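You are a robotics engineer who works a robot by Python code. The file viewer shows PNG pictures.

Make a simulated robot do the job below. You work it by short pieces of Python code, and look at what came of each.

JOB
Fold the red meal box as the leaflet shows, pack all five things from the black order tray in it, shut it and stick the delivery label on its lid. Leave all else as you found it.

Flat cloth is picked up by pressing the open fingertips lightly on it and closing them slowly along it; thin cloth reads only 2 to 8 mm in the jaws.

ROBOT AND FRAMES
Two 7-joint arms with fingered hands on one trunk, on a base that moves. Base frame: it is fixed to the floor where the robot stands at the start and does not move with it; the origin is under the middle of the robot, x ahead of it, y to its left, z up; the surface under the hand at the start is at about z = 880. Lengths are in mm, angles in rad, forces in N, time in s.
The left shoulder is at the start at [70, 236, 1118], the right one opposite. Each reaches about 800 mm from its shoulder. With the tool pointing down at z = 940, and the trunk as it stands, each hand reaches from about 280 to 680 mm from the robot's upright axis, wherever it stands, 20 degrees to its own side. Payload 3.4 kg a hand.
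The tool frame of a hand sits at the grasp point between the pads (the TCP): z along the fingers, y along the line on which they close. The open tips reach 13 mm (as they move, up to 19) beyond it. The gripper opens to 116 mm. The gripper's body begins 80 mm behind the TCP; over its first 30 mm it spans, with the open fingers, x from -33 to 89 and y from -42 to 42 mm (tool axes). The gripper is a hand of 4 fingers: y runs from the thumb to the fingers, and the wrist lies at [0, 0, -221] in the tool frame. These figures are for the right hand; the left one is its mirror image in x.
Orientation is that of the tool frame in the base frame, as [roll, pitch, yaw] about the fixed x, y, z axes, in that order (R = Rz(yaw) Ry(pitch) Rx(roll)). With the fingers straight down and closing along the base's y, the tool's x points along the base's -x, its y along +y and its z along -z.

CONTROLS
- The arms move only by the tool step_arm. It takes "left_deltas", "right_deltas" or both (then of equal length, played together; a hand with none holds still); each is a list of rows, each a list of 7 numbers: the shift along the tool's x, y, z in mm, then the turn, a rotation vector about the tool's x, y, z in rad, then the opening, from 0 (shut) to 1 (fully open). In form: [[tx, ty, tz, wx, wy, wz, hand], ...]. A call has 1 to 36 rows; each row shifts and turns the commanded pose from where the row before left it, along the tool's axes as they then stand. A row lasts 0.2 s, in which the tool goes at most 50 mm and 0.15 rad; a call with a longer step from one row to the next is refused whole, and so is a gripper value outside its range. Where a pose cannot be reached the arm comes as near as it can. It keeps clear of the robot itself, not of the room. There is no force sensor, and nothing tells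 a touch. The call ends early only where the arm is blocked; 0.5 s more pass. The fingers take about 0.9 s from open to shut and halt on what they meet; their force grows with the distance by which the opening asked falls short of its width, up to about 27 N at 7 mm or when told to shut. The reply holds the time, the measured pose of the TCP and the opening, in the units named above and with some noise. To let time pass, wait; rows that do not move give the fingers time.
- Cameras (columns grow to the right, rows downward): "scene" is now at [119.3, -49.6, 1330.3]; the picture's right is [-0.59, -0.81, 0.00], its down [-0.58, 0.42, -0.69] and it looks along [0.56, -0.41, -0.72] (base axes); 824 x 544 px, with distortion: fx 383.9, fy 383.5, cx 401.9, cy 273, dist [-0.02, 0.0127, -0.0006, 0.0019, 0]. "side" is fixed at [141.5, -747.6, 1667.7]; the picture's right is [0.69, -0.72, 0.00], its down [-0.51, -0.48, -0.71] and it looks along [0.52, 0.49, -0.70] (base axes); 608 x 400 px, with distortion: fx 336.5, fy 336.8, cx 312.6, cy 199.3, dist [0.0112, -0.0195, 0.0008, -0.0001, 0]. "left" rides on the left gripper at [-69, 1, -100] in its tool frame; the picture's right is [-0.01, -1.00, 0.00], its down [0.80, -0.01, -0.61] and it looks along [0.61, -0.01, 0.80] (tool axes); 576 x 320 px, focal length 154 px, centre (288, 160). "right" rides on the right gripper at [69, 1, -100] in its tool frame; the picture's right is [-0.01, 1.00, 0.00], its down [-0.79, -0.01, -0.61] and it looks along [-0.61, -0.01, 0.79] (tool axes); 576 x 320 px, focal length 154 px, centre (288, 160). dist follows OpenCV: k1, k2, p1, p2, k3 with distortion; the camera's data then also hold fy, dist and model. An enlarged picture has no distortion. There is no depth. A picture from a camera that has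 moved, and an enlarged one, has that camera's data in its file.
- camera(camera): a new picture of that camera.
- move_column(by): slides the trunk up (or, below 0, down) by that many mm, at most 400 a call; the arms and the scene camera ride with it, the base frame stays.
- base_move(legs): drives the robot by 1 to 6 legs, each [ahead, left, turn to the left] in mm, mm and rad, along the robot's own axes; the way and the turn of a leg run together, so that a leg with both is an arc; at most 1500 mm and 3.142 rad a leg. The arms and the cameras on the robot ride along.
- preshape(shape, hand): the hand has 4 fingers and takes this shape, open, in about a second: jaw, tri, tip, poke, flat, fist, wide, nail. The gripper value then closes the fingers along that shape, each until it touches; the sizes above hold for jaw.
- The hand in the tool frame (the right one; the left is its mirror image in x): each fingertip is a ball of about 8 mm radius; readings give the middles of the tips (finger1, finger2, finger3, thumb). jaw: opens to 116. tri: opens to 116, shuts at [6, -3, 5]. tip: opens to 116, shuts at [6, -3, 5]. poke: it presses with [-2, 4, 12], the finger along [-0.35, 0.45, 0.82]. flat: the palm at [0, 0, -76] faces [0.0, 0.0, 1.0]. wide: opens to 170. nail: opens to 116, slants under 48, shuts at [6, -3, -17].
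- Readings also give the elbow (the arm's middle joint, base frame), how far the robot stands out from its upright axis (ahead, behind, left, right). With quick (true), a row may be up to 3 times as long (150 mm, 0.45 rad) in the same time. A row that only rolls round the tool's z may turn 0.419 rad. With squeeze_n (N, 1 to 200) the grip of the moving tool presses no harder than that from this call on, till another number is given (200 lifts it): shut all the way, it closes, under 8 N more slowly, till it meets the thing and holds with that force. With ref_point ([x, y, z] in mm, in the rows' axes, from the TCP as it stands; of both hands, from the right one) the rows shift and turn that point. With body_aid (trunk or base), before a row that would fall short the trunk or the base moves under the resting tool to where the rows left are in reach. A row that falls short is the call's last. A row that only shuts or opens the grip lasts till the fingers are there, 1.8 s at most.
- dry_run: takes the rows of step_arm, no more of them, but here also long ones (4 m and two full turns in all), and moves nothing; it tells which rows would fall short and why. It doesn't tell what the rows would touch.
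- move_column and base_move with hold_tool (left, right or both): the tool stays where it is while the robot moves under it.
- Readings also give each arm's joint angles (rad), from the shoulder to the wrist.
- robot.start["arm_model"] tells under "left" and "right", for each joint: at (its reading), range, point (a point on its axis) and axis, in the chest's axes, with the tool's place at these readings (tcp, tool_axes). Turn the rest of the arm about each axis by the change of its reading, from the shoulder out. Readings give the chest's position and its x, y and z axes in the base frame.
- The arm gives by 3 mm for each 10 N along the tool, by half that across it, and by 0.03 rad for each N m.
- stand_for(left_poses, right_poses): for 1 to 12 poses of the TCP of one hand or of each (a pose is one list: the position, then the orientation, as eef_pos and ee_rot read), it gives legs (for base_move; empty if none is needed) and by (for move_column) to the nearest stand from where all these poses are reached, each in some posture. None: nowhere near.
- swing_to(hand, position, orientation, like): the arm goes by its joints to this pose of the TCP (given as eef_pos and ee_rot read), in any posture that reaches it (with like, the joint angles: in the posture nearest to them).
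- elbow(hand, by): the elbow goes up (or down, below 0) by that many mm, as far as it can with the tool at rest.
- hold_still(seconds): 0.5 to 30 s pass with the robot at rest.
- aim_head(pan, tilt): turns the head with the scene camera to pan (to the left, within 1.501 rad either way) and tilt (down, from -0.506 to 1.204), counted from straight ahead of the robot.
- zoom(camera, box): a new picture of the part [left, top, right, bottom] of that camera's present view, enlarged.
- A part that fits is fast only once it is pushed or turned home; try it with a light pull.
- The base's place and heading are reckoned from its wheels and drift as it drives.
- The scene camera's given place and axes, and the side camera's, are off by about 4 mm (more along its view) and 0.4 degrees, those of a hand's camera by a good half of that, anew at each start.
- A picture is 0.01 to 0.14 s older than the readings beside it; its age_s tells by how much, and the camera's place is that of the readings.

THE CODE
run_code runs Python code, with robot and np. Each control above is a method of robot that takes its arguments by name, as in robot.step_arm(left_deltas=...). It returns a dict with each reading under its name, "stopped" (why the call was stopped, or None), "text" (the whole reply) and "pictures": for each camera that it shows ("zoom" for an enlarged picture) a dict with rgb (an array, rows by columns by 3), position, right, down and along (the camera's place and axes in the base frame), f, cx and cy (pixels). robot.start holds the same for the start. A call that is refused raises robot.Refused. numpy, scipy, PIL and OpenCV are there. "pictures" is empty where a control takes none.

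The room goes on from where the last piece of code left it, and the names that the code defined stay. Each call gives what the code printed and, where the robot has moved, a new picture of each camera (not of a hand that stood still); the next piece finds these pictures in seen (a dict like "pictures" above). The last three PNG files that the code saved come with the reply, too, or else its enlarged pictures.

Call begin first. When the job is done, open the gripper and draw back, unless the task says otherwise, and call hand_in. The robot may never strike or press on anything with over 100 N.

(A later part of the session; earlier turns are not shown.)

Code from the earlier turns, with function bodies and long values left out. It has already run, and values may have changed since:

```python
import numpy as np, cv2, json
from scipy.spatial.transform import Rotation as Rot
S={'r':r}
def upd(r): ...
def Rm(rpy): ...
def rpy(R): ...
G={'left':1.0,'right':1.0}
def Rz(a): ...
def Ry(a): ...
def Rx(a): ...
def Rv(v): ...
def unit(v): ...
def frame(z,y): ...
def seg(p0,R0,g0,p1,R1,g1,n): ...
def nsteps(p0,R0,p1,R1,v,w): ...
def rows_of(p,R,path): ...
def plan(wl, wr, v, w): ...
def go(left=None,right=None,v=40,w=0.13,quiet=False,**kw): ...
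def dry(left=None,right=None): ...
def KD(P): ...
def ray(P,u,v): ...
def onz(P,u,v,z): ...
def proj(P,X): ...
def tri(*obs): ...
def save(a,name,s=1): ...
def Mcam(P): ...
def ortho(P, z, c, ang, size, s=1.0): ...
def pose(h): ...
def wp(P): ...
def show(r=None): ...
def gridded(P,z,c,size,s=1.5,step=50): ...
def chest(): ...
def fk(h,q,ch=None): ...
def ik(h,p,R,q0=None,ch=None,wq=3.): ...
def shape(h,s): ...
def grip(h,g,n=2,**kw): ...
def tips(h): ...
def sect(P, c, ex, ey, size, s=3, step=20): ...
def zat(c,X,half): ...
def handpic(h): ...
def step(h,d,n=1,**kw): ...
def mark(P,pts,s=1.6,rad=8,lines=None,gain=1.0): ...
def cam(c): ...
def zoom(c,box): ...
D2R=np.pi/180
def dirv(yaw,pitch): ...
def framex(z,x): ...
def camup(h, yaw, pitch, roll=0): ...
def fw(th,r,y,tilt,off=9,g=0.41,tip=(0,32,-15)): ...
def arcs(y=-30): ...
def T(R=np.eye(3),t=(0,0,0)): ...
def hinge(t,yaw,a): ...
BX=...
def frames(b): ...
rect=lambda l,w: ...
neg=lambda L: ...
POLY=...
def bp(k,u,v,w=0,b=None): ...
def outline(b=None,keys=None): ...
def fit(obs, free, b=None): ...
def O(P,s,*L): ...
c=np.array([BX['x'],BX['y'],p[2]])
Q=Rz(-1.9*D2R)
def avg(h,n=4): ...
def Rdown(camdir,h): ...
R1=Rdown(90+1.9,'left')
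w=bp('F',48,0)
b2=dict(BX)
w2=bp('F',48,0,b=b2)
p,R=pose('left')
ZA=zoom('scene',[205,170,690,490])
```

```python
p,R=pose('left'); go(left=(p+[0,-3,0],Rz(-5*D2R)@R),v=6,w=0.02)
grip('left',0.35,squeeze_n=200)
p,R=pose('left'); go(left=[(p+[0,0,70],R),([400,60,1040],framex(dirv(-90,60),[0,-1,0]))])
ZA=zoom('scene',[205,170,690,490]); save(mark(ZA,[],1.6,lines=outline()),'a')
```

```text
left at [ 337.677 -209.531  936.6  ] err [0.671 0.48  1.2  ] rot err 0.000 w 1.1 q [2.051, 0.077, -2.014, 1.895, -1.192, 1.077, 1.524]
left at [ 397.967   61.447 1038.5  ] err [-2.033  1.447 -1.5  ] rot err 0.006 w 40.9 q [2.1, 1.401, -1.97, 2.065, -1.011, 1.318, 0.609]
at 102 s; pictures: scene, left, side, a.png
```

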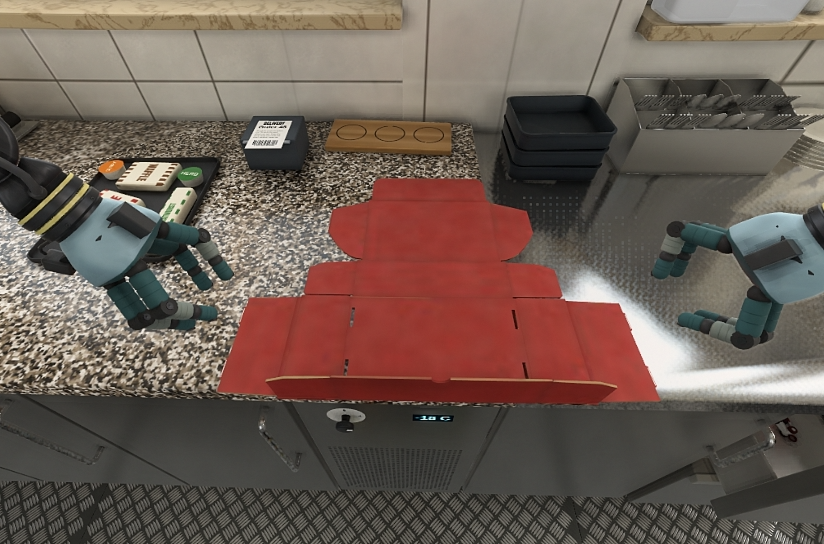

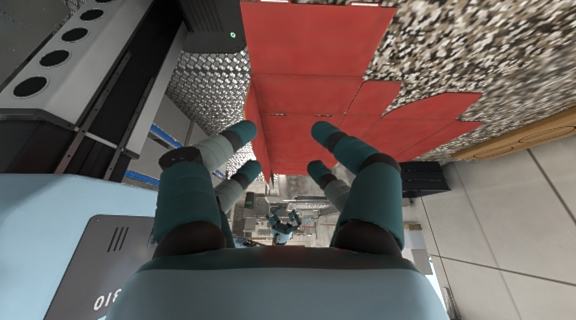

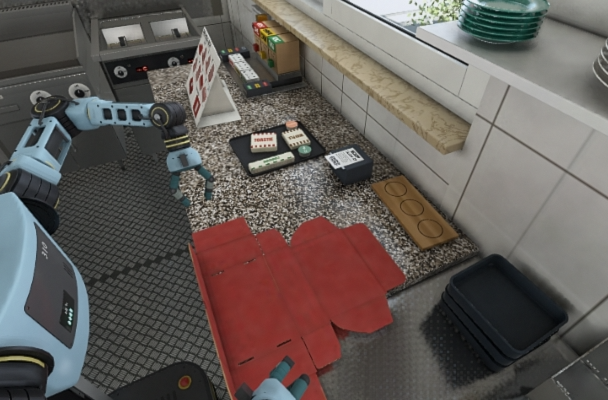

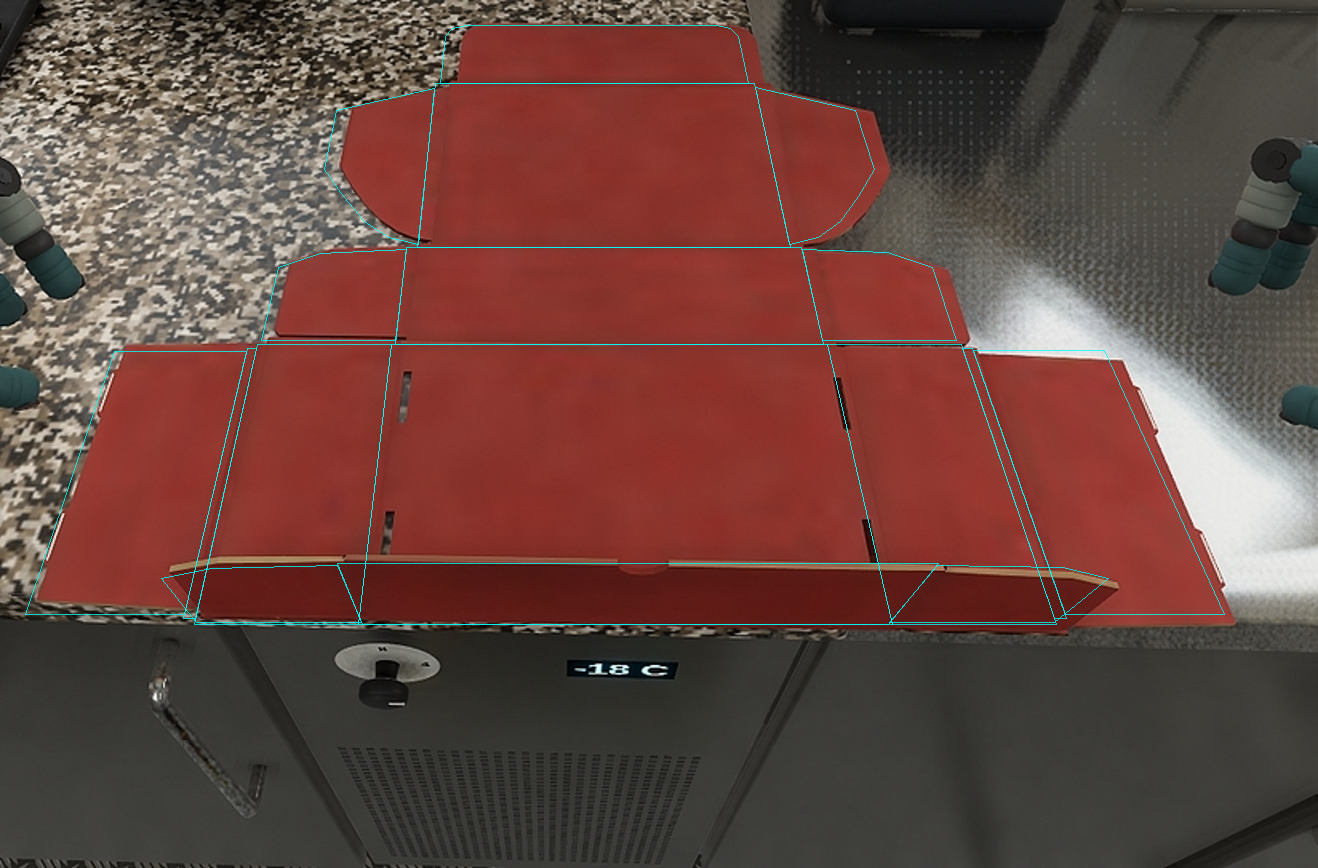

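```python
fit(O(ZA,1.6,(37,601,'iL',80,83),(125,345,'iL',80,-83),(1122,361,'iR',80,83),(1234,622,'iR',80,-83),(405,339,'base',88,131),(344,557,'F',81,-131),(946,568,'F',81,131),(874,112,'wR',72,141),(353,106,'wL',72,-141)),['x','y','yaw','F'])
def handsph(h,p,R,g,sh='jaw'):
    ty,tz=(8+58*g,5) if sh=='jaw' else (8+50*g,-17+8*g)
    b=np.array([22,-78.]); t=np.array([ty,tz]); d=np.linalg.norm(t-b); e=(t-b)/d
    a=(42**2-52**2+d*d)/(2*d); k=b+e*a+np.array([e[1],-e[0]])*np.sqrt(max(42**2-a*a,9))
    L=[]
    for sx in (1,-1):
        for sy in (1,-1):
            nm=('+' if sx>0 else '-')+('+' if sy>0 else '-')
            for f in np.linspace(0,1,7): q=t+(k-t)*f; L.append((sx*19,sy*q[0],q[1],8+3*f,('tip' if f==0 else 'fin')+nm))
            for f in np.linspace(0.2,1,5): q=k+(b-k)*f; L.append((sx*19,sy*q[0],q[1],12,'prox'+nm))
    m=1 if h=='right' else -1
    for x in (-21,0,21):
        for y in (-30,-10,10,30):
            for z in (-88,-104,-118): L.append((x,y,z,13,'body'))
    for z in (-90,-105,-118): L.append((-45*m,0,z,12,'bracket'))
    for x in (45,58): L.append((x*m,0,-108,12,'cam'))
    for y in (-8,8): L.append((74*m,y,-104,17,'cam'))
    for z in (-140,-160,-180): L.append((0,0,z,36,'wrist'))
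    L.append((0,0,-221,58,'joint'))
    C=np.array([l[:3] for l in L],float)@R.T+p
    return C,np.array([l[3] for l in L],float),[l[4] for l in L]
def pdist(C,M,poly):
    Q=(C-M[:3,3])@M[:3,:3]; P=np.array(poly,float); A=P; B=np.roll(P,-1,0); q=Q[:,None,:2]
    t=np.clip(((q-A)*(B-A)).sum(-1)/((B-A)**2).sum(-1),0,1); de=np.linalg.norm(q-(A+t[...,None]*(B-A)),axis=-1).min(1)
    cr=(B-A)[:,0]*(q-A)[...,1]-(B-A)[:,1]*(q-A)[...,0]; ins=(cr>=0).all(1)|(cr<=0).all(1)
    return np.hypot(np.where(ins,0,de),Q[:,2])-1.2
def bdist(C,lo,hi): return np.linalg.norm(np.maximum(np.maximum(np.array(lo)-C,C-np.array(hi)),0),axis=1)
ENV={'granite':([345,-333,0],[1100,1500,882]),'steel':([348,-1500,0],[1100,-330,850]),'trays':([825,-600,0],[1100,-385,960]),'disp':([880,60,0],[1050,190,965])}
def clear(h,p,R,g,sh='jaw',b=None,thr=8,other=None):
    C,r,nm=handsph(h,p,R,g,sh); M=frames(b or BX); out=[]
    for k in POLY:
        d=pdist(C,M[k],POLY[k])-r; i=d.argmin()
        if d[i]<thr: out.append('%s:%s %.0f'%(k,nm[i],d[i]))
    for k,(lo,hi) in ENV.items():
        d=bdist(C,lo,hi)-r; i=d.argmin()
        if d[i]<thr: out.append('%s:%s %.0f'%(k,nm[i],d[i]))
    if other:
        C2,r2,n2=handsph('left' if h=='right' else 'right',*other); D=np.linalg.norm(C[:,None]-C2[None],axis=-1)-r[:,None]-r2[None]; i,j=np.unravel_index(D.argmin(),D.shape)
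        if D[i,j]<30: out.append('OTHER %s-%s %.0f'%(nm[i],n2[j],D[i,j]))
    return ', '.join(out)
def B_(**k): b=dict(BX); b.update(k); return b
def fork(al,be,ga,yaw,pitch,rot,g=0.35,u=32,v=95,w=-9.5):
    # lower fingertips (tool -y side is below) under the right wing at (u,v)
    b=B_(B=al,lid=be,wR=ga); c=bp('wR',u,v,w,b); R=Rz(BX['yaw']*D2R)@Ry(-rot*D2R)@frame(dirv(yaw,pitch),[0,0,1])
    return (c-R@np.array([0,-(8+58*g),5]),R,g),b
ch=(chest()[0]+[45,-45,-40],chest()[1]); q=None
for a in [(0,0,0,70,22,0),(10,7,5,70,22,12),(25,12,10,72,22,30),(45,18,15,76,20,55),(65,18,15,80,18,78),(90,20,15,85,15,105),(115,22,15,90,10,130),(135,24,15,90,10,150)]:
    t,b=fork(*a); q,e=ik('right',t[0],t[1],q,ch); print(a,t[0].round(),q.round(2),round(e,1),clear('right',*t,b=b))
```

```text
{'x': 428.4, 'y': -212.1, 'yaw': -1.2, 'F': 85.3} res mm [-0.7  0.4  2.3 -2.  -1.9 -1.9  1.2  2.2  0.9  0.6  0.3 -0.2  0.3  0.1
 -1.8  1.  -0.6  0.3]
(0, 0, 0, 70, 22, 0) [ 691. -368.  902.] [ 1.42  0.7  -1.87  0.97 -0.04  0.87  1.37] 0.2 wR:fin+- -3
(10, 7, 5, 70, 22, 12) [ 682. -368.  946.] [ 1.45  0.86 -1.8   1.22 -0.06  0.73  1.21] 0.0 wR:fin+- -3
(25, 12, 10, 72, 22, 30) [ 652. -368.  997.] [ 1.4   1.04 -1.65  1.49 -0.05  0.61  0.91] 0.0 wR:tip+- -3
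(45, 18, 15, 76, 20, 55) [ 592. -368. 1042.] [ 1.22  1.23 -1.45  1.76  0.1   0.61  0.35] 0.1 wR:tip+- -3
(65, 18, 15, 80, 18, 78) [ 532. -367. 1057.] [ 1.09  1.37 -1.37  1.93  0.25  0.7  -0.22] 0.1 wR:tip+- -2
(90, 20, 15, 85, 15, 105) [ 454. -367. 1046.] [ 1.    1.53 -1.42  2.1   0.31  0.85 -0.86] 0.1 wR:tip+- -2
(115, 22, 15, 90, 10, 130) [ 388. -368. 1003.] [ 0.93  1.62 -1.52  2.18  0.22  0.96 -1.42] 0.0 wR:tip+- -2
(135, 24, 15, 90, 10, 150) [ 353. -367.  950.] [ 0.81  1.54 -1.62  2.1   0.21  1.06 -1.96] 0.0 eFR:fin++ -5, wR:tip+- -3, sR:fin++ -1, tR:prox++ 6, iR:cam -10
at 102 s; pictures: none, as the robot has not moved
```

```python
upd(robot.base_move(legs=[[45,-45,0]])); upd(robot.move_column(by=-30)); upd(robot.aim_head(pan=0,tilt=0.95)); show()
def boxzoom(half=210,c=None,cam_='scene',s=1.6,name='a',pts=[],lines=True,dz=30):
    Z=zat(cam_,c if c is not None else [BX['x']+30,BX['y'],883+dz],half); save(mark(Z,pts,s,lines=outline() if lines else None),name); return Z
ZA=boxzoom(230)
```

```text
left [ 445.    15.6 1009.6] z [ 0.   -0.5  -0.86] y [-1.  0. -0.] w 40.9 jaw q [2.072, 1.401, -1.944, 2.065, -1.018, 1.318, 0.611] el [ 184.  287. 1176.]
right [ 443.6 -516.  1000.1] z [ 0.17  0.47 -0.86] y [-0.9  -0.27 -0.33] w 47.6 nail q [2.323, 1.672, -2.145, 2.098, -1.18, 1.375, 0.084] el [ 122. -721. 1135.]
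t 106.5 base [  46.7 -211.1] 0.0 chest [  47.5 -212.8 1149.6] stopped None
at 107 s; pictures: scene, right, left, side, a.png
```

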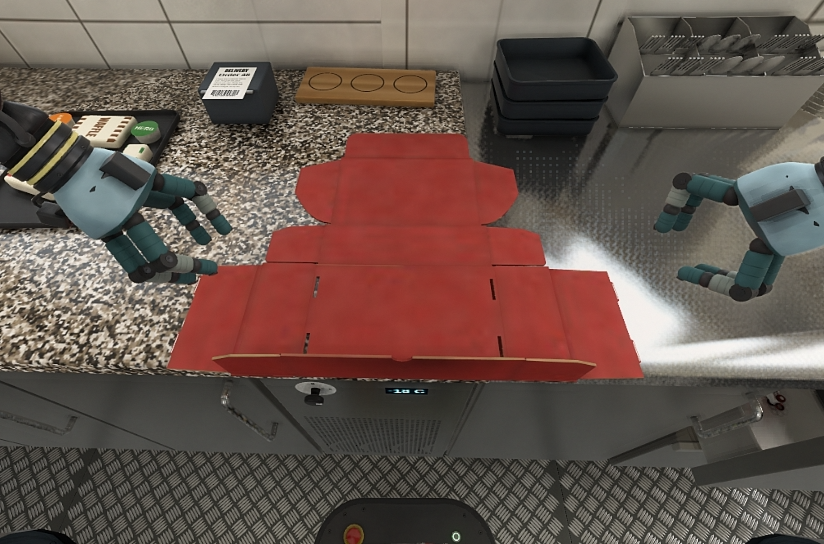

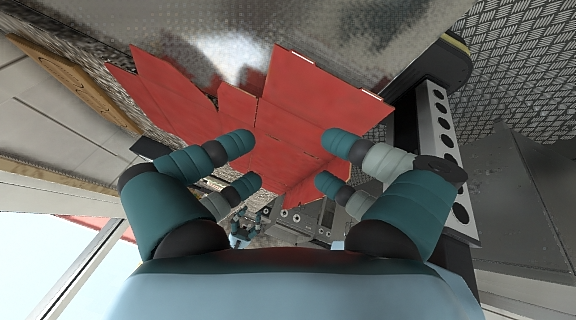

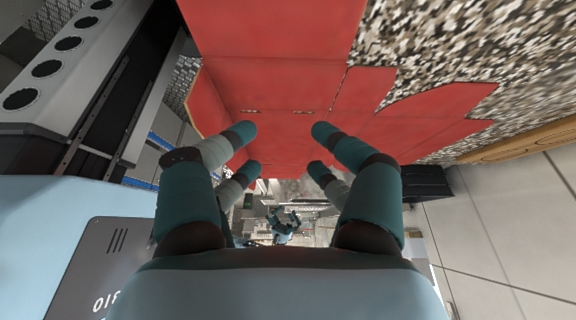

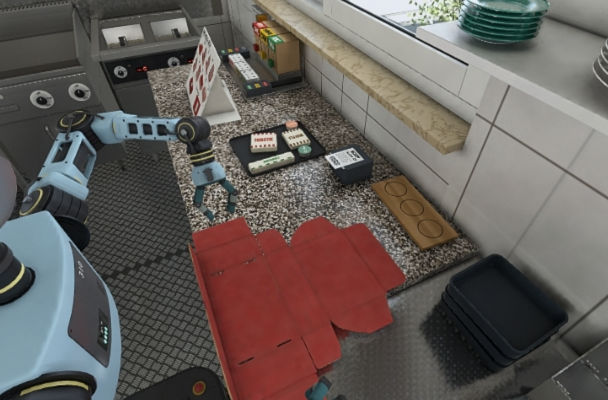

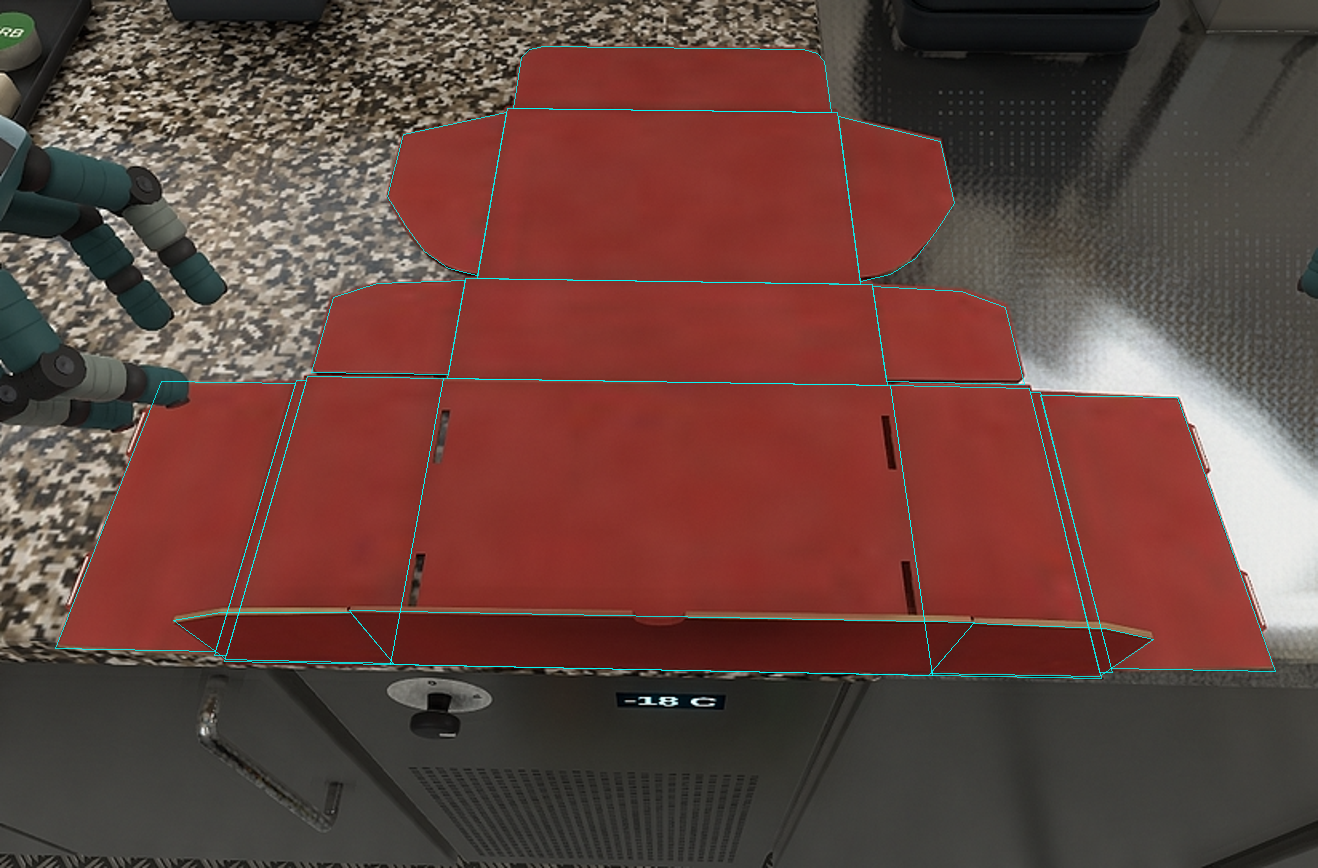

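```python
CMD={}
def sync(*hs):
    for h in hs or ('left','right'): CMD[h]=pose(h)
sync()
def plan(wl,wr,v,w):
    W={'left':wl,'right':wr}; hs=[h for h in W if W[h]]
    cur={h:(*CMD[h],G[h]) for h in hs}; st=dict(cur); paths={h:[] for h in hs}
    for i in range(max(len(W[h]) for h in hs)):
        tg={}
        for h in hs:
            c=cur[h]; t=W[h][i] if i<len(W[h]) else (None,None,None); t=list(t)+[None]*(3-len(t))
            tg[h]=(c[0] if t[0] is None else np.array(t[0],float), c[1] if t[1] is None else t[1], c[2] if t[2] is None else t[2])
        n=max(nsteps(cur[h][0],cur[h][1],tg[h][0],tg[h][1],v,w) for h in hs)
        for h in hs:
            paths[h]+=seg(*cur[h],*tg[h],n); cur[h]=tg[h]
    return {h:rows_of(st[h][0],st[h][1],paths[h]) for h in hs},cur
class Halt(Exception): pass
def go(left=None,right=None,v=40,w=0.13,quiet=False,**kw):
    if isinstance(left,tuple): left=[left]
    if isinstance(right,tuple): right=[right]
    rows,cur=plan(left,right,v,w); n=len(list(rows.values())[0])
    for i in range(0,n,36):
        r=upd(robot.step_arm(**{h+'_deltas':rows[h][i:i+36] for h in rows},**kw))
        if r['stopped'] or 'short' in r['text']:
            print('STOPPED',r['stopped'],[l for l in r['text'].split('\n') if 'short' in l]); sync(*rows); show(); raise Halt()
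    for h in rows:
        G[h]=cur[h][2]; CMD[h]=cur[h][:2]; p,R=pose(h)
        if not quiet: print(h,'at',p.round(1),'err',(p-cur[h][0]).round(1),'rot %.3f'%np.linalg.norm(Rot.from_matrix(R.T@cur[h][1]).as_rotvec()),'w',r[h+'_width'],'q',np.round(r[h+'_joint angles'],2))
    return r
def rel(h,d,R=None,g=None,**kw): return go(**{h:(CMD[h][0]+np.array(d,float),R,g)},**kw)
def stand(h,xy,R,g,z=884.4,sh='jaw'):
    # TCP pose with the lowest fingertips touching height z, their middle at xy
    C,r,nm=handsph(h,np.zeros(3),R,g,sh); I=[i for i,n in enumerate(nm) if n.startswith('tip')]; C=C[I]; lo=C[C[:,2]<C[:,2].min()+1].mean(0)
    return np.array([xy[0],xy[1],z+8])-lo
RL=framex(dirv(-90,55),[0,-1,0]); pl=stand('left',[428,-185],RL,0.65)
print(pl,clear('left',pl,RL,0.65,b=B_(B=80,lid=22,wR=15),thr=20))
shape('right','jaw')
t0,b0=fork(0,0,0,70,22,0,g=0.4,w=-15); print(clear('right',*t0,thr=15))
back=-75*dirv(85,0)
go(left=[(pl+[0,0,110],RL,0.65),(pl+[0,0,12],RL,0.65)],right=[(t0[0]+back+[-40,0,90],t0[1],0.4),(t0[0]+back+[0,0,8],t0[1],0.4)])
for k in (3,-1,-5): go(left=(pl+[0,0,k],),v=5)
print(S['r']['left_fingertips'],tips('right'))
```

```text
[ 428.    -197.696  907.394] base:tip-+ 0, lid:joint 20, wL:joint 18, granite:tip-+ 2
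wR:fin+- 0, steel:tip+- 10
left at [ 425.  -199.5  917.8] err [-3.  -1.8 -1.6] rot 0.004 w 72.8 q [ 1.9   0.77 -2.09  2.15 -1.28  0.63  1.16]
right at [ 685.9 -441.8  907.9] err [ 0.8 -0.5  1.1] rot 0.003 w 46.8 q [ 1.48  0.74 -2.06  0.85  0.14  1.05  1.25]
left at [ 426.2 -199.3  910.1] err [-1.8 -1.6 -0.3] rot 0.004 w 72.8 q [ 1.88  0.76 -2.1   2.14 -1.3   0.61  1.16]
left at [ 427.5 -199.9  906.9] err [-0.5 -2.2  0.5] rot 0.003 w 72.8 q [ 1.88  0.76 -2.1   2.14 -1.3   0.61  1.16]
left at [ 427.3 -199.6  906.9] err [-0.7 -1.9  4.5] rot 0.009 w 74.1 q [ 1.88  0.76 -2.1   2.14 -1.31  0.6   1.16]
[[-19.2, 45.3, 4.4], [18.8, 45.6, 3.7], [19.3, -45.4, 3.8], [-17.3, -46.9, 5.4]] [[ 671.176 -419.654  936.676]
 [ 707.042 -433.65   936.306]
 [ 699.107 -455.336  878.334]
 [ 663.242 -441.063  877.738]]
at 115 s; pictures: scene, right, left, side
```

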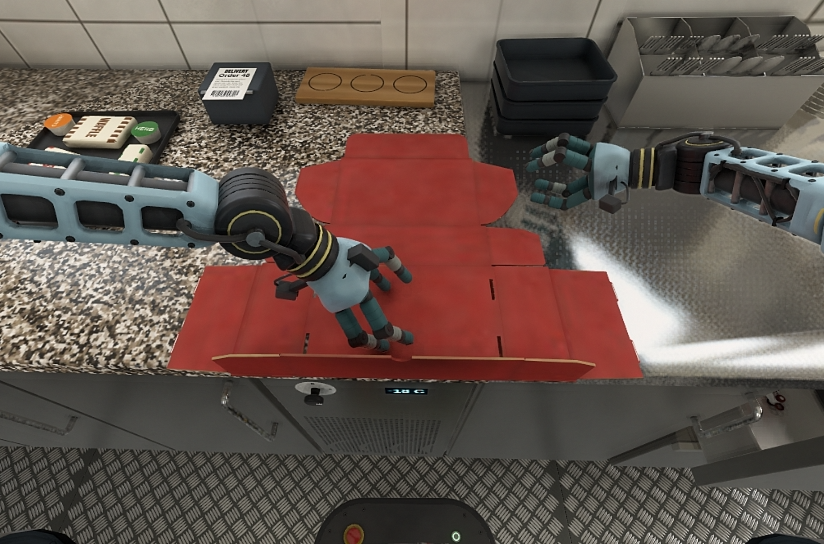

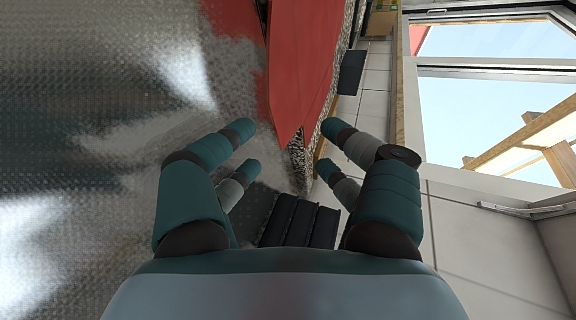

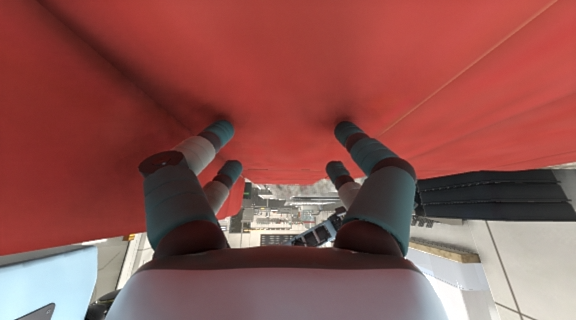

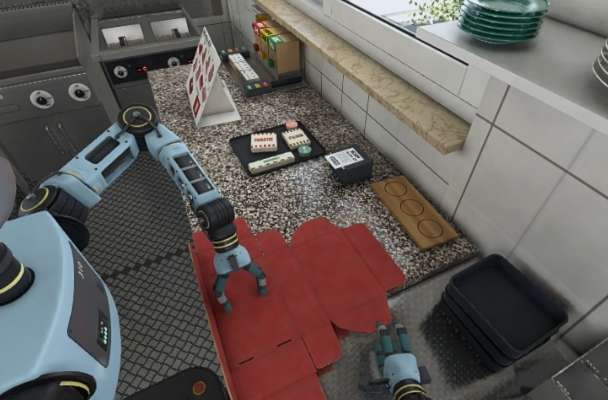

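```python
go(right=(t0[0]+back,t0[1],0.4),v=5); go(right=t0,v=10); print(tips('right')); PRa=cam('right')
go(right=[fork(*a,g=0.4)[0] for a in [(4,3,2,70,22,5),(10,7,5,70,22,12),(25,12,10,72,22,30)]],v=10)
BX.update(B=25,lid=12,wR=10)
ZA=boxzoom(230,dz=60); save(PRa,'b',1.5)
```

```text
right at [ 685.7 -441.5  901.1] err [ 0.6 -0.3  2.3] rot 0.002 w 46.8 q [ 1.45  0.73 -2.05  0.81  0.14  1.06  1.23]
right at [ 692.9 -366.4  900. ] err [1.3 0.1 1.2] rot 0.001 w 46.8 q [ 1.47  0.67 -2.03  0.96  0.13  0.86  1.27]
[[ 680.209 -344.921  927.945]
 [ 716.075 -358.917  927.575]
 [ 708.098 -380.712  869.65 ]
 [ 672.233 -366.44   869.053]]
right at [ 652.5 -368.1 1000.2] err [ 1.3 -1.4  1.1] rot 0.005 w 46.3 q [ 1.55  1.03 -1.87  1.51  0.16  0.6   0.76]
at 121 s; pictures: scene, right, side, a.png, b.png
```

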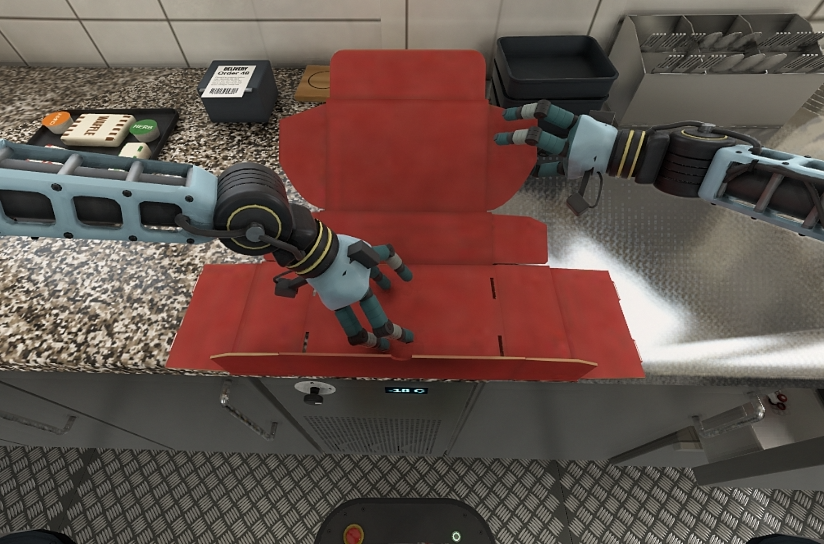

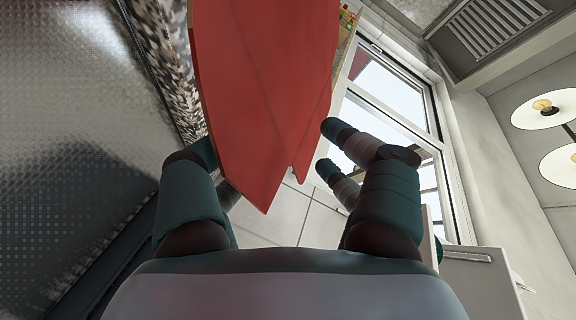

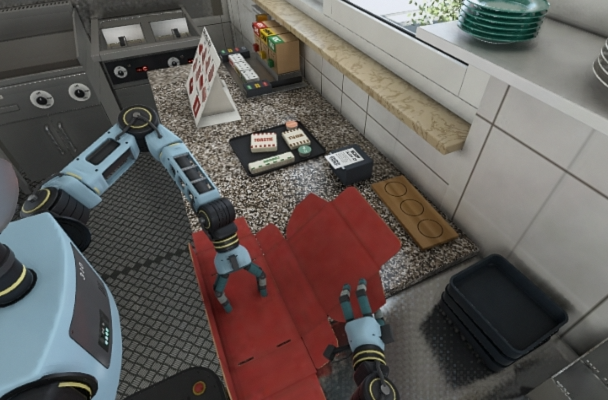

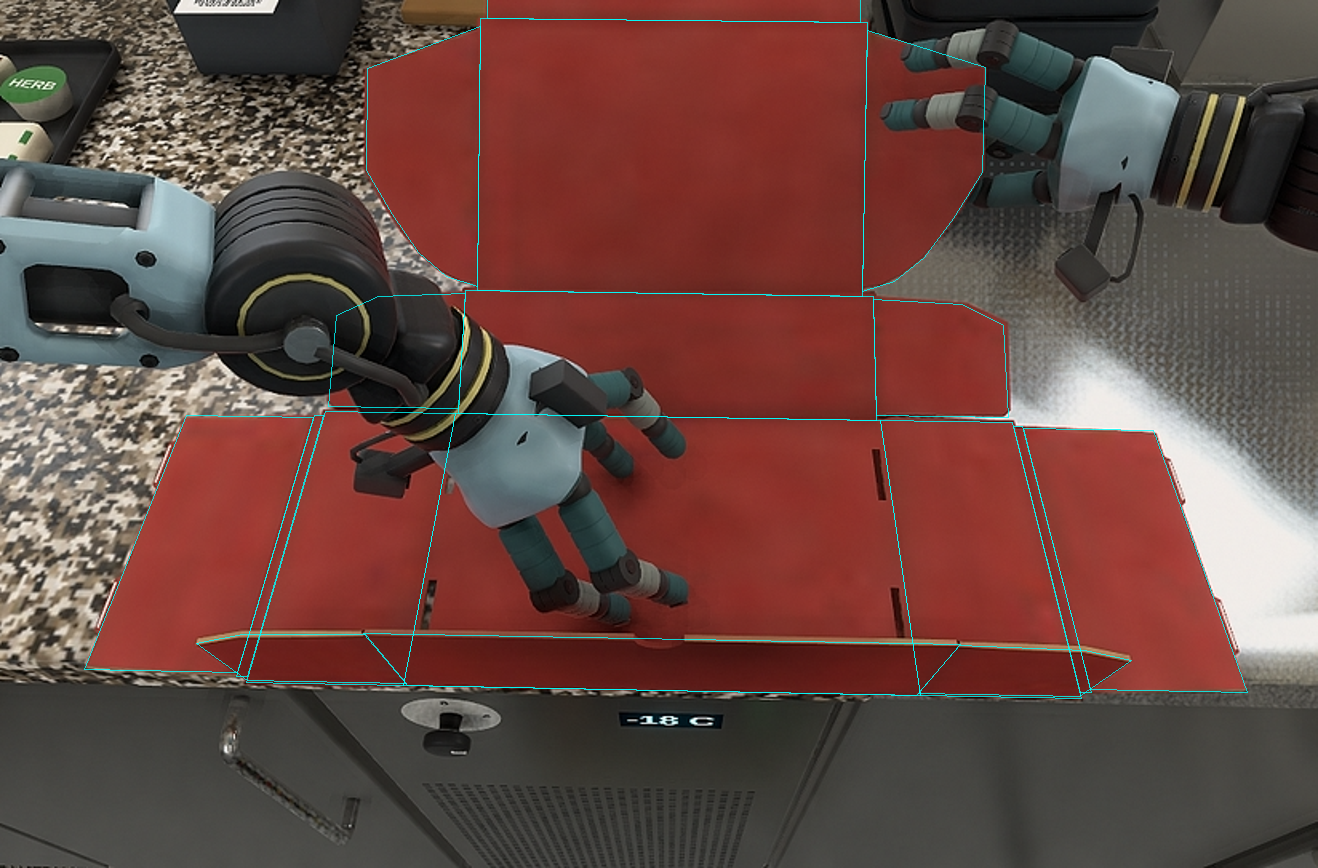

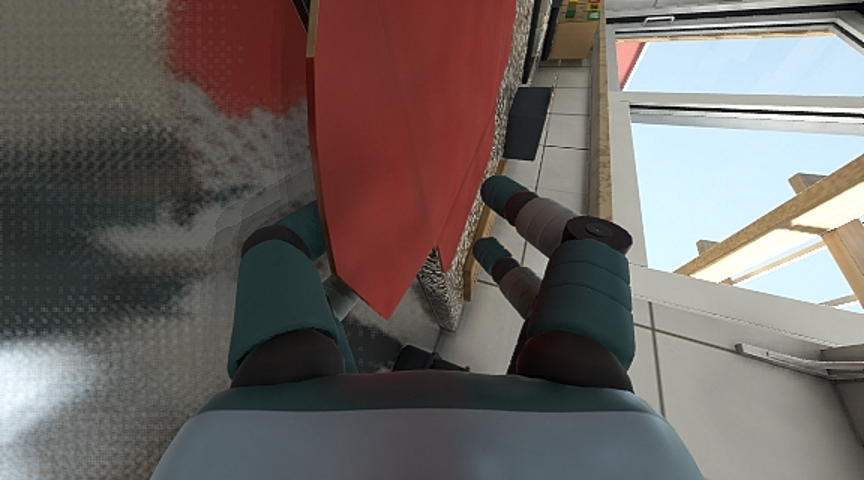

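```python
go(right=[fork(*a,g=0.4)[0] for a in [(35,15,12,74,21,42),(45,18,15,76,20,55),(55,18,15,78,19,66),(65,18,15,80,18,78),(78,19,15,82,17,92)]],v=12)
BX.update(B=78,lid=19,wR=15)
upd(robot.aim_head(pan=0,tilt=0.75))
ZA=boxzoom(230,dz=150); ZB=boxzoom(230,cam_='side',s=2,name='b',dz=150,lines=False)
```

```text
right at [ 487.7 -366.2 1058.2] err [-0.3 -0.3  2.1] rot 0.007 w 46.7 q [ 1.13  1.46 -1.5   2.05  0.36  0.77 -0.62]
at 126 s; pictures: scene, right, left, side, a.png, b.png
```

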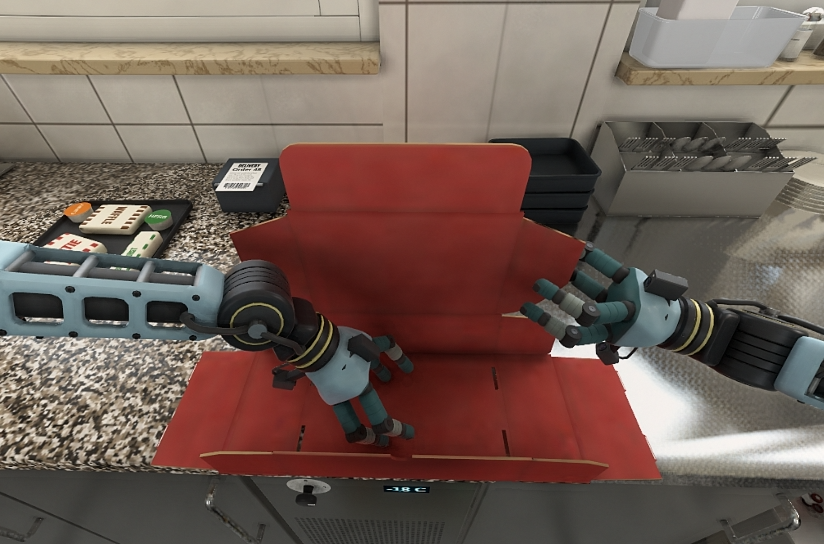

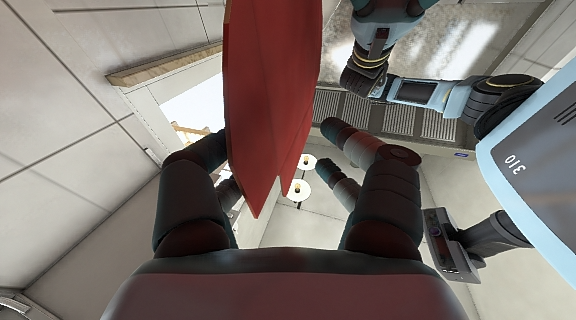

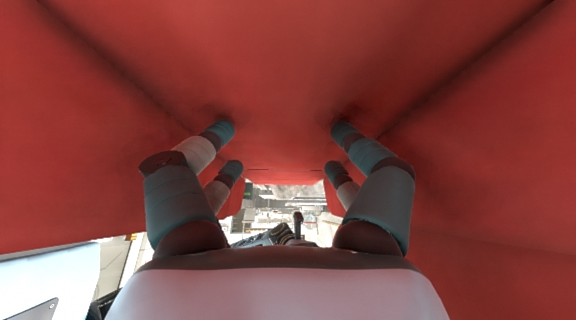

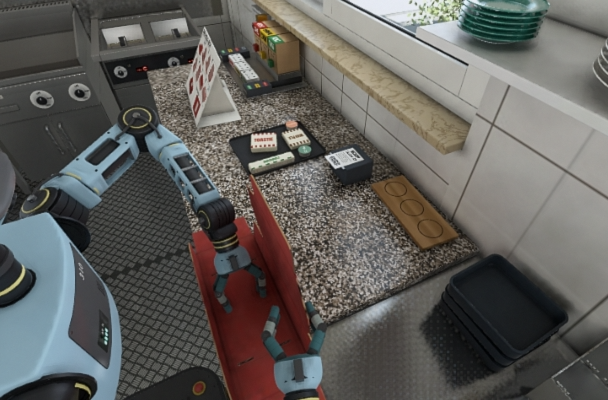

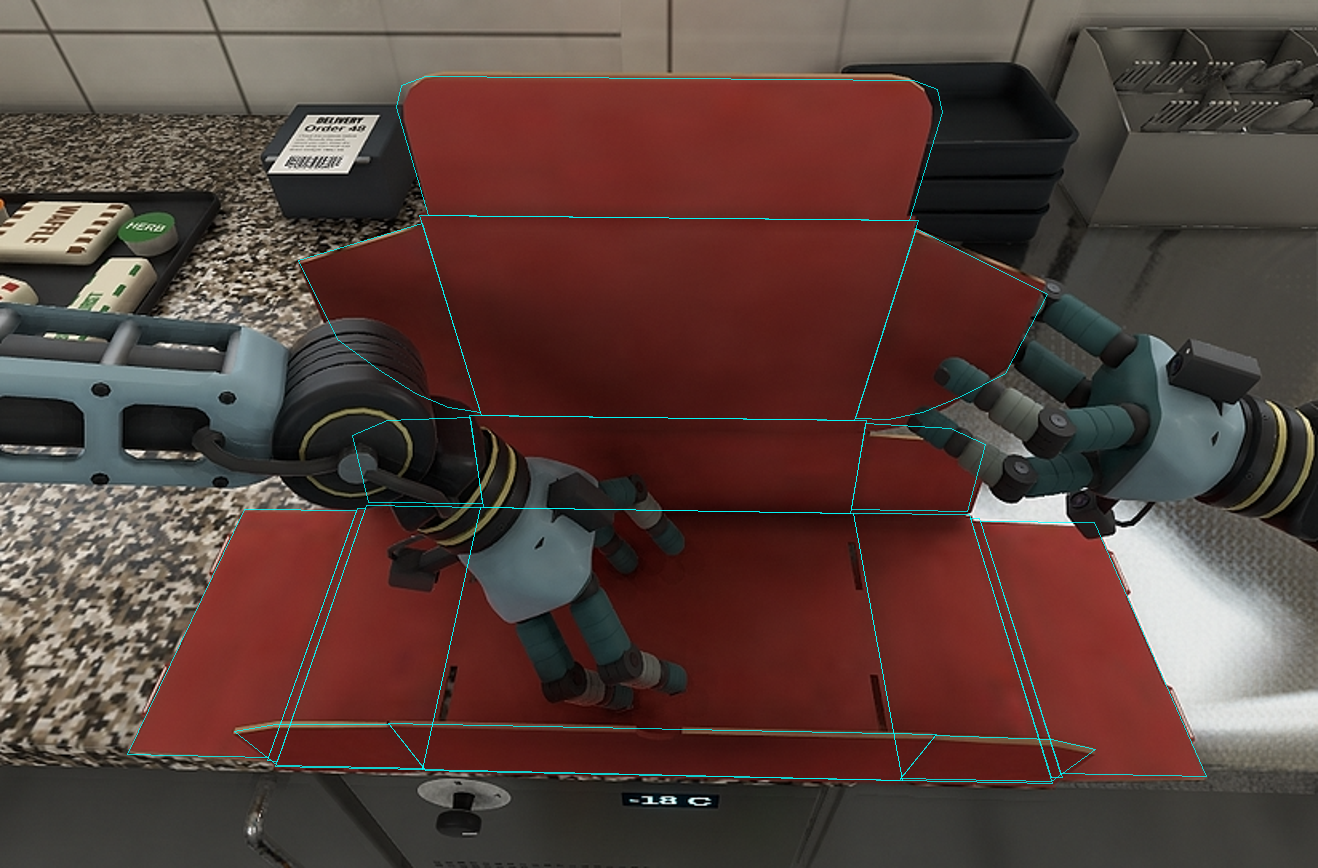

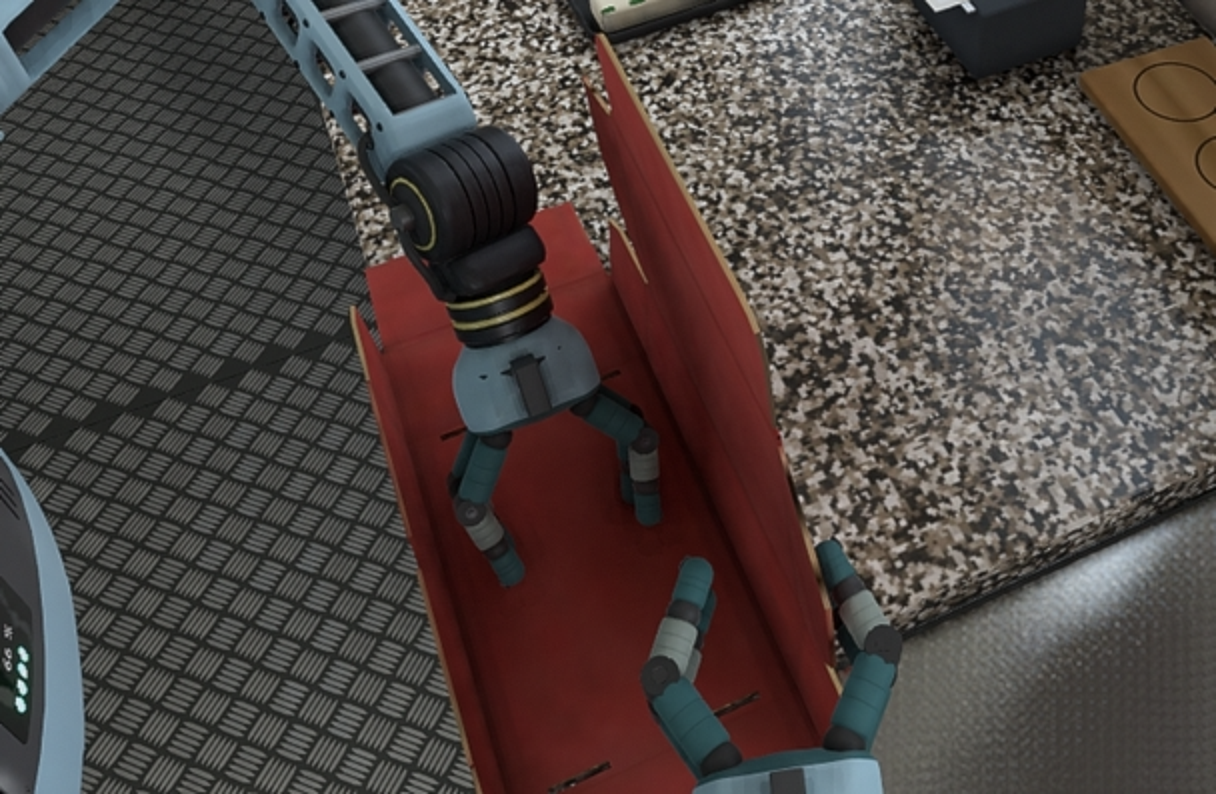

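```python
go(right=[fork(*a,g=0.4)[0] for a in [(65,12,10,80,18,74),(50,5,5,78,18,55),(38,0,0,76,18,40)]],v=14)
BX.update(B=38,lid=0,wR=0)
ZA=boxzoom(230,dz=100)
RL2=framex(dirv(-90,58),[0,-1,0]); pl2=stand('left',[432,30],RL2,0.9)
P2=[(38,0,0,78,14,40,.3,32,85),(55,6,5,82,10,62,.2,32,76),(75,14,10,86,8,89,.15,32,72),(90,17,12,88,6,107,.12,32,72),(105,19,12,90,5,124,.12,32,72),(120,21,12,90,5,141,.12,32,72),(130,22,12,90,5,152,.12,32,72),(138,23,12,90,5,161,.12,32,72)]
q=None
for a in P2:
    t,b=fork(*a); q,e=ik('right',t[0],t[1],q); print(a[:3],t[0].round(),q.round(2),round(e,1),clear('right',*t,b=b,thr=12),'| L',clear('left',pl2,RL2,0.9,b=b,thr=15))
```

```text
right at [ 638.8 -368.5 1011.7] err [ 0.3 -1.2  3.2] rot 0.008 w 47.2 q [ 1.44  1.03 -1.76  1.48  0.18  0.73  0.53]
(38, 0, 0) [ 633. -371.  998.] [ 1.39  0.98 -1.75  1.35  0.19  0.88  0.49] 0.0 wR:tip-- -0 | L tL:tip-+ 13, iL:tip-+ 0, granite:tip-+ 2
(55, 6, 5) [ 584. -373. 1022.] [ 1.32  1.1  -1.66  1.5   0.19  0.97  0.09] 0.0 wR:tip-- 0 | L tL:tip-+ 13, iL:tip-+ 0, granite:tip-+ 2
(75, 14, 10) [ 522. -373. 1033.] [ 1.26  1.26 -1.6   1.72  0.15  0.99 -0.39] 0.0 wR:tip+- 0 | L tL:tip-+ 13, iL:tip-+ 0, granite:tip-+ 2
(90, 17, 12) [ 480. -373. 1029.] [ 1.21  1.36 -1.58  1.85  0.12  1.01 -0.73] 0.0 wR:tip+- 0 | L tL:tip-+ 13, iL:tip-+ 0, granite:tip-+ 2
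(105, 19, 12) [ 441. -373. 1014.] [ 1.15  1.45 -1.59  1.96  0.1   1.   -1.09] 0.0 wR:tip-- 0 | L eBL:fin+- 10, tL:tip-+ 13, iL:tip-+ 0, granite:tip-+ 2
(120, 21, 12) [ 409. -372.  989.] [ 1.07  1.49 -1.63  2.01  0.12  1.03 -1.51] 0.0 wR:tip-- 0 | L eBL:fin+- -1, tL:tip-+ 13, iL:tip-+ 0, granite:tip-+ 2
(130, 22, 12) [ 391. -372.  968.] [ 1.02  1.48 -1.66  2.    0.12  1.05 -1.79] 0.0 eFR:fin-+ 9, wR:tip+- 0 | L eBL:fin+- -7, tL:tip-+ 13, iL:tip-+ 0, granite:tip-+ 2
(138, 23, 12) [ 381. -372.  949.] [ 0.97  1.46 -1.68  1.98  0.12  1.08 -2.01] 0.0 eFR:fin-+ 2, wR:tip-- 0, sR:fin++ 6, tR:prox++ 10, iR:body 7 | L eBL:tip+- -6, tL:tip-+ 13, iL:tip-+ 0, granite:tip-+ 2
at 129 s; pictures: scene, right, side, a.png
```

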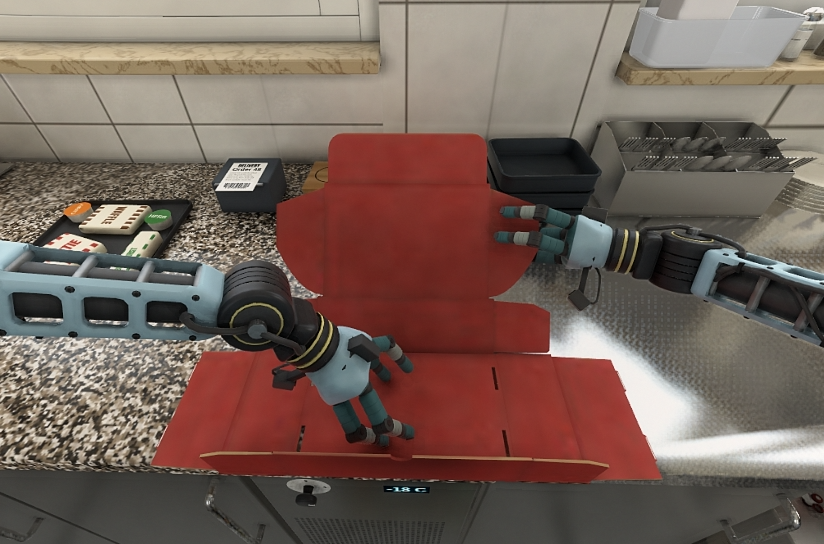

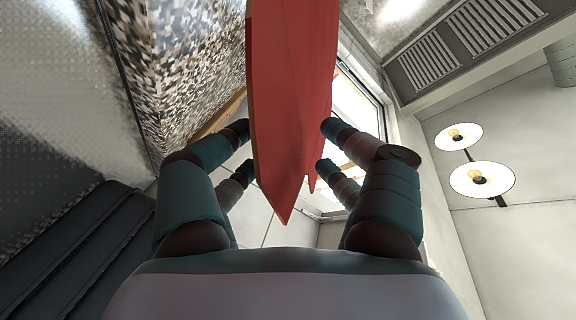

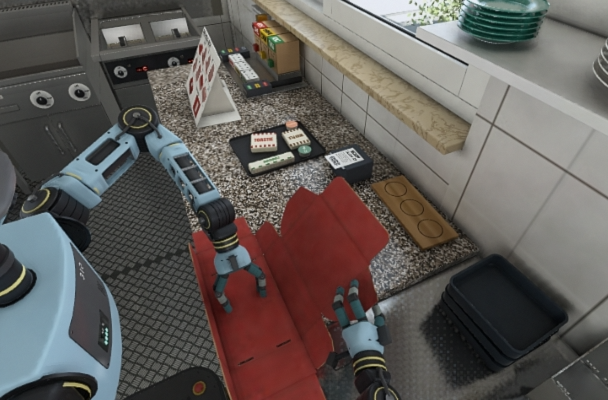

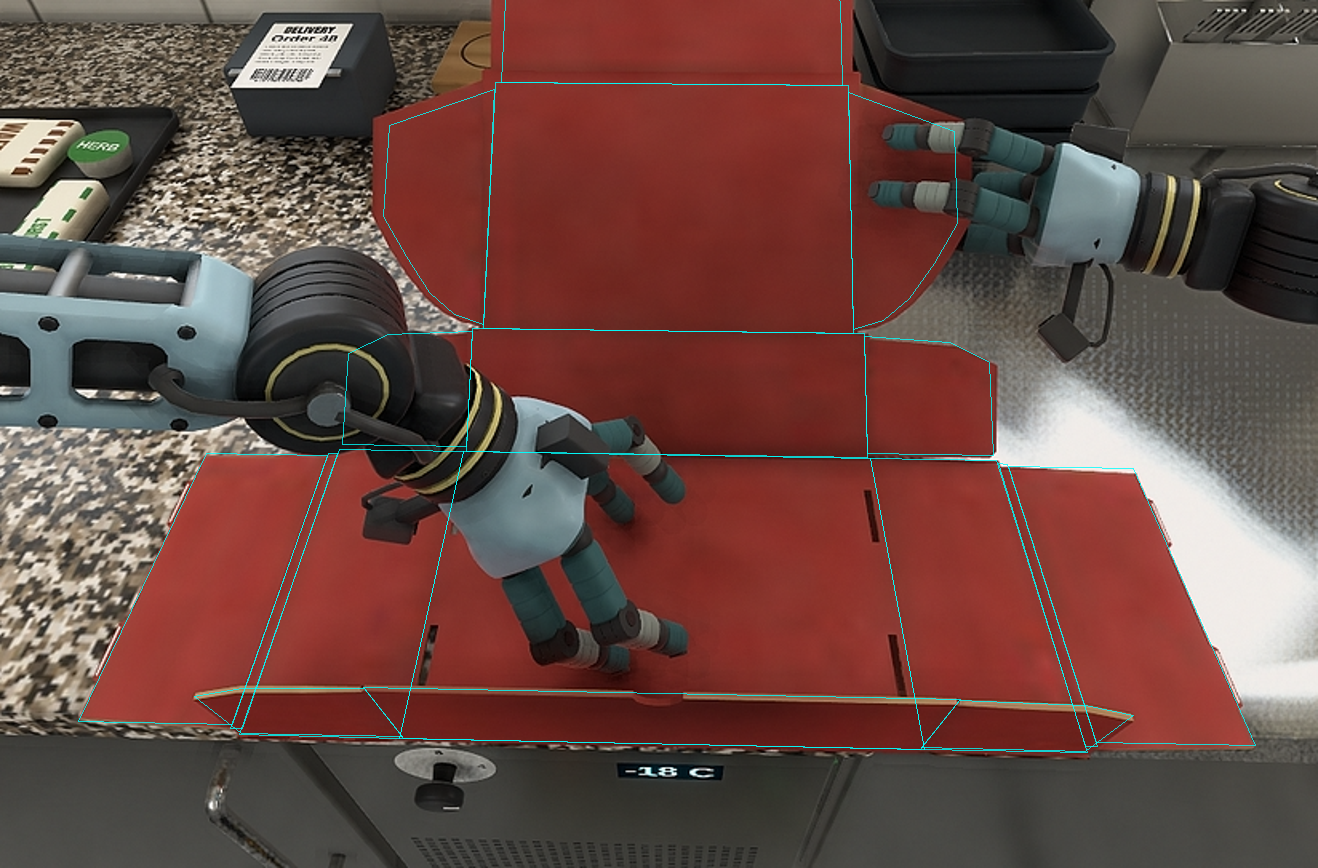

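```python
fit(O(ZA,1.6,(374,116,'wL',72,-141),(483,71,'lid',173,123.5),(860,74,'lid',173,-123.5),(997,367,'eBR',82,63),(1255,745,'iR',80,-83),(80,720,'iL',80,83),(1137,470,'iR',80,83),(866,334,'B',81,-131)),['x','y','yaw','B','lid'])
pl2=stand('left',[430,42],RL2,0.85); print(clear('left',pl2,RL2,0.85,b=B_(B=138,lid=25),thr=15))
rel('left',[0,0,25],v=10)
go(left=[(pl2+[0,-60,25],RL2,0.7),(pl2+[0,0,15],RL2,0.85),(pl2+[0,0,3],)],v=25); go(left=(pl2+[0,0,-7],),v=4)
print(S['r']['left_fingertips'])
ZA=boxzoom(230,dz=100)
```

```text
{'x': 427.7, 'y': -212.1, 'yaw': -1.2, 'B': 50.7, 'lid': -8.6} res mm [ 1.2 -0.8  1.7 -1.6 -1.5 -1.1  0.3 -1.8  0.6  1.3 -1.9  1.1 -2.9 -0.5
  3.   0.6]
eBL:tip+- 1, iL:tip-+ 0, granite:tip-+ 2
left at [ 426.1 -199.9  926.1] err [-1.9 -2.2 -1.3] rot 0.004 w 75.0 q [ 1.92  0.78 -2.06  2.15 -1.25  0.66  1.16]
left at [428.   27.5 908.7] err [-2.  -1.1 -1. ] rot 0.007 w 98.5 q [ 1.91  1.49 -2.09  2.1  -1.13  1.11  0.46]
left at [428.1  25.9 905.3] err [-1.9 -2.6  5.6] rot 0.010 w 98.2 q [ 1.9   1.48 -2.09  2.1  -1.14  1.09  0.45]
[[-18.6, 57.5, 5.1], [19.5, 57.5, 4.3], [19.0, -57.4, 4.9], [-17.6, -57.6, 4.9]]
at 134 s; pictures: scene, left, side, a.png
```

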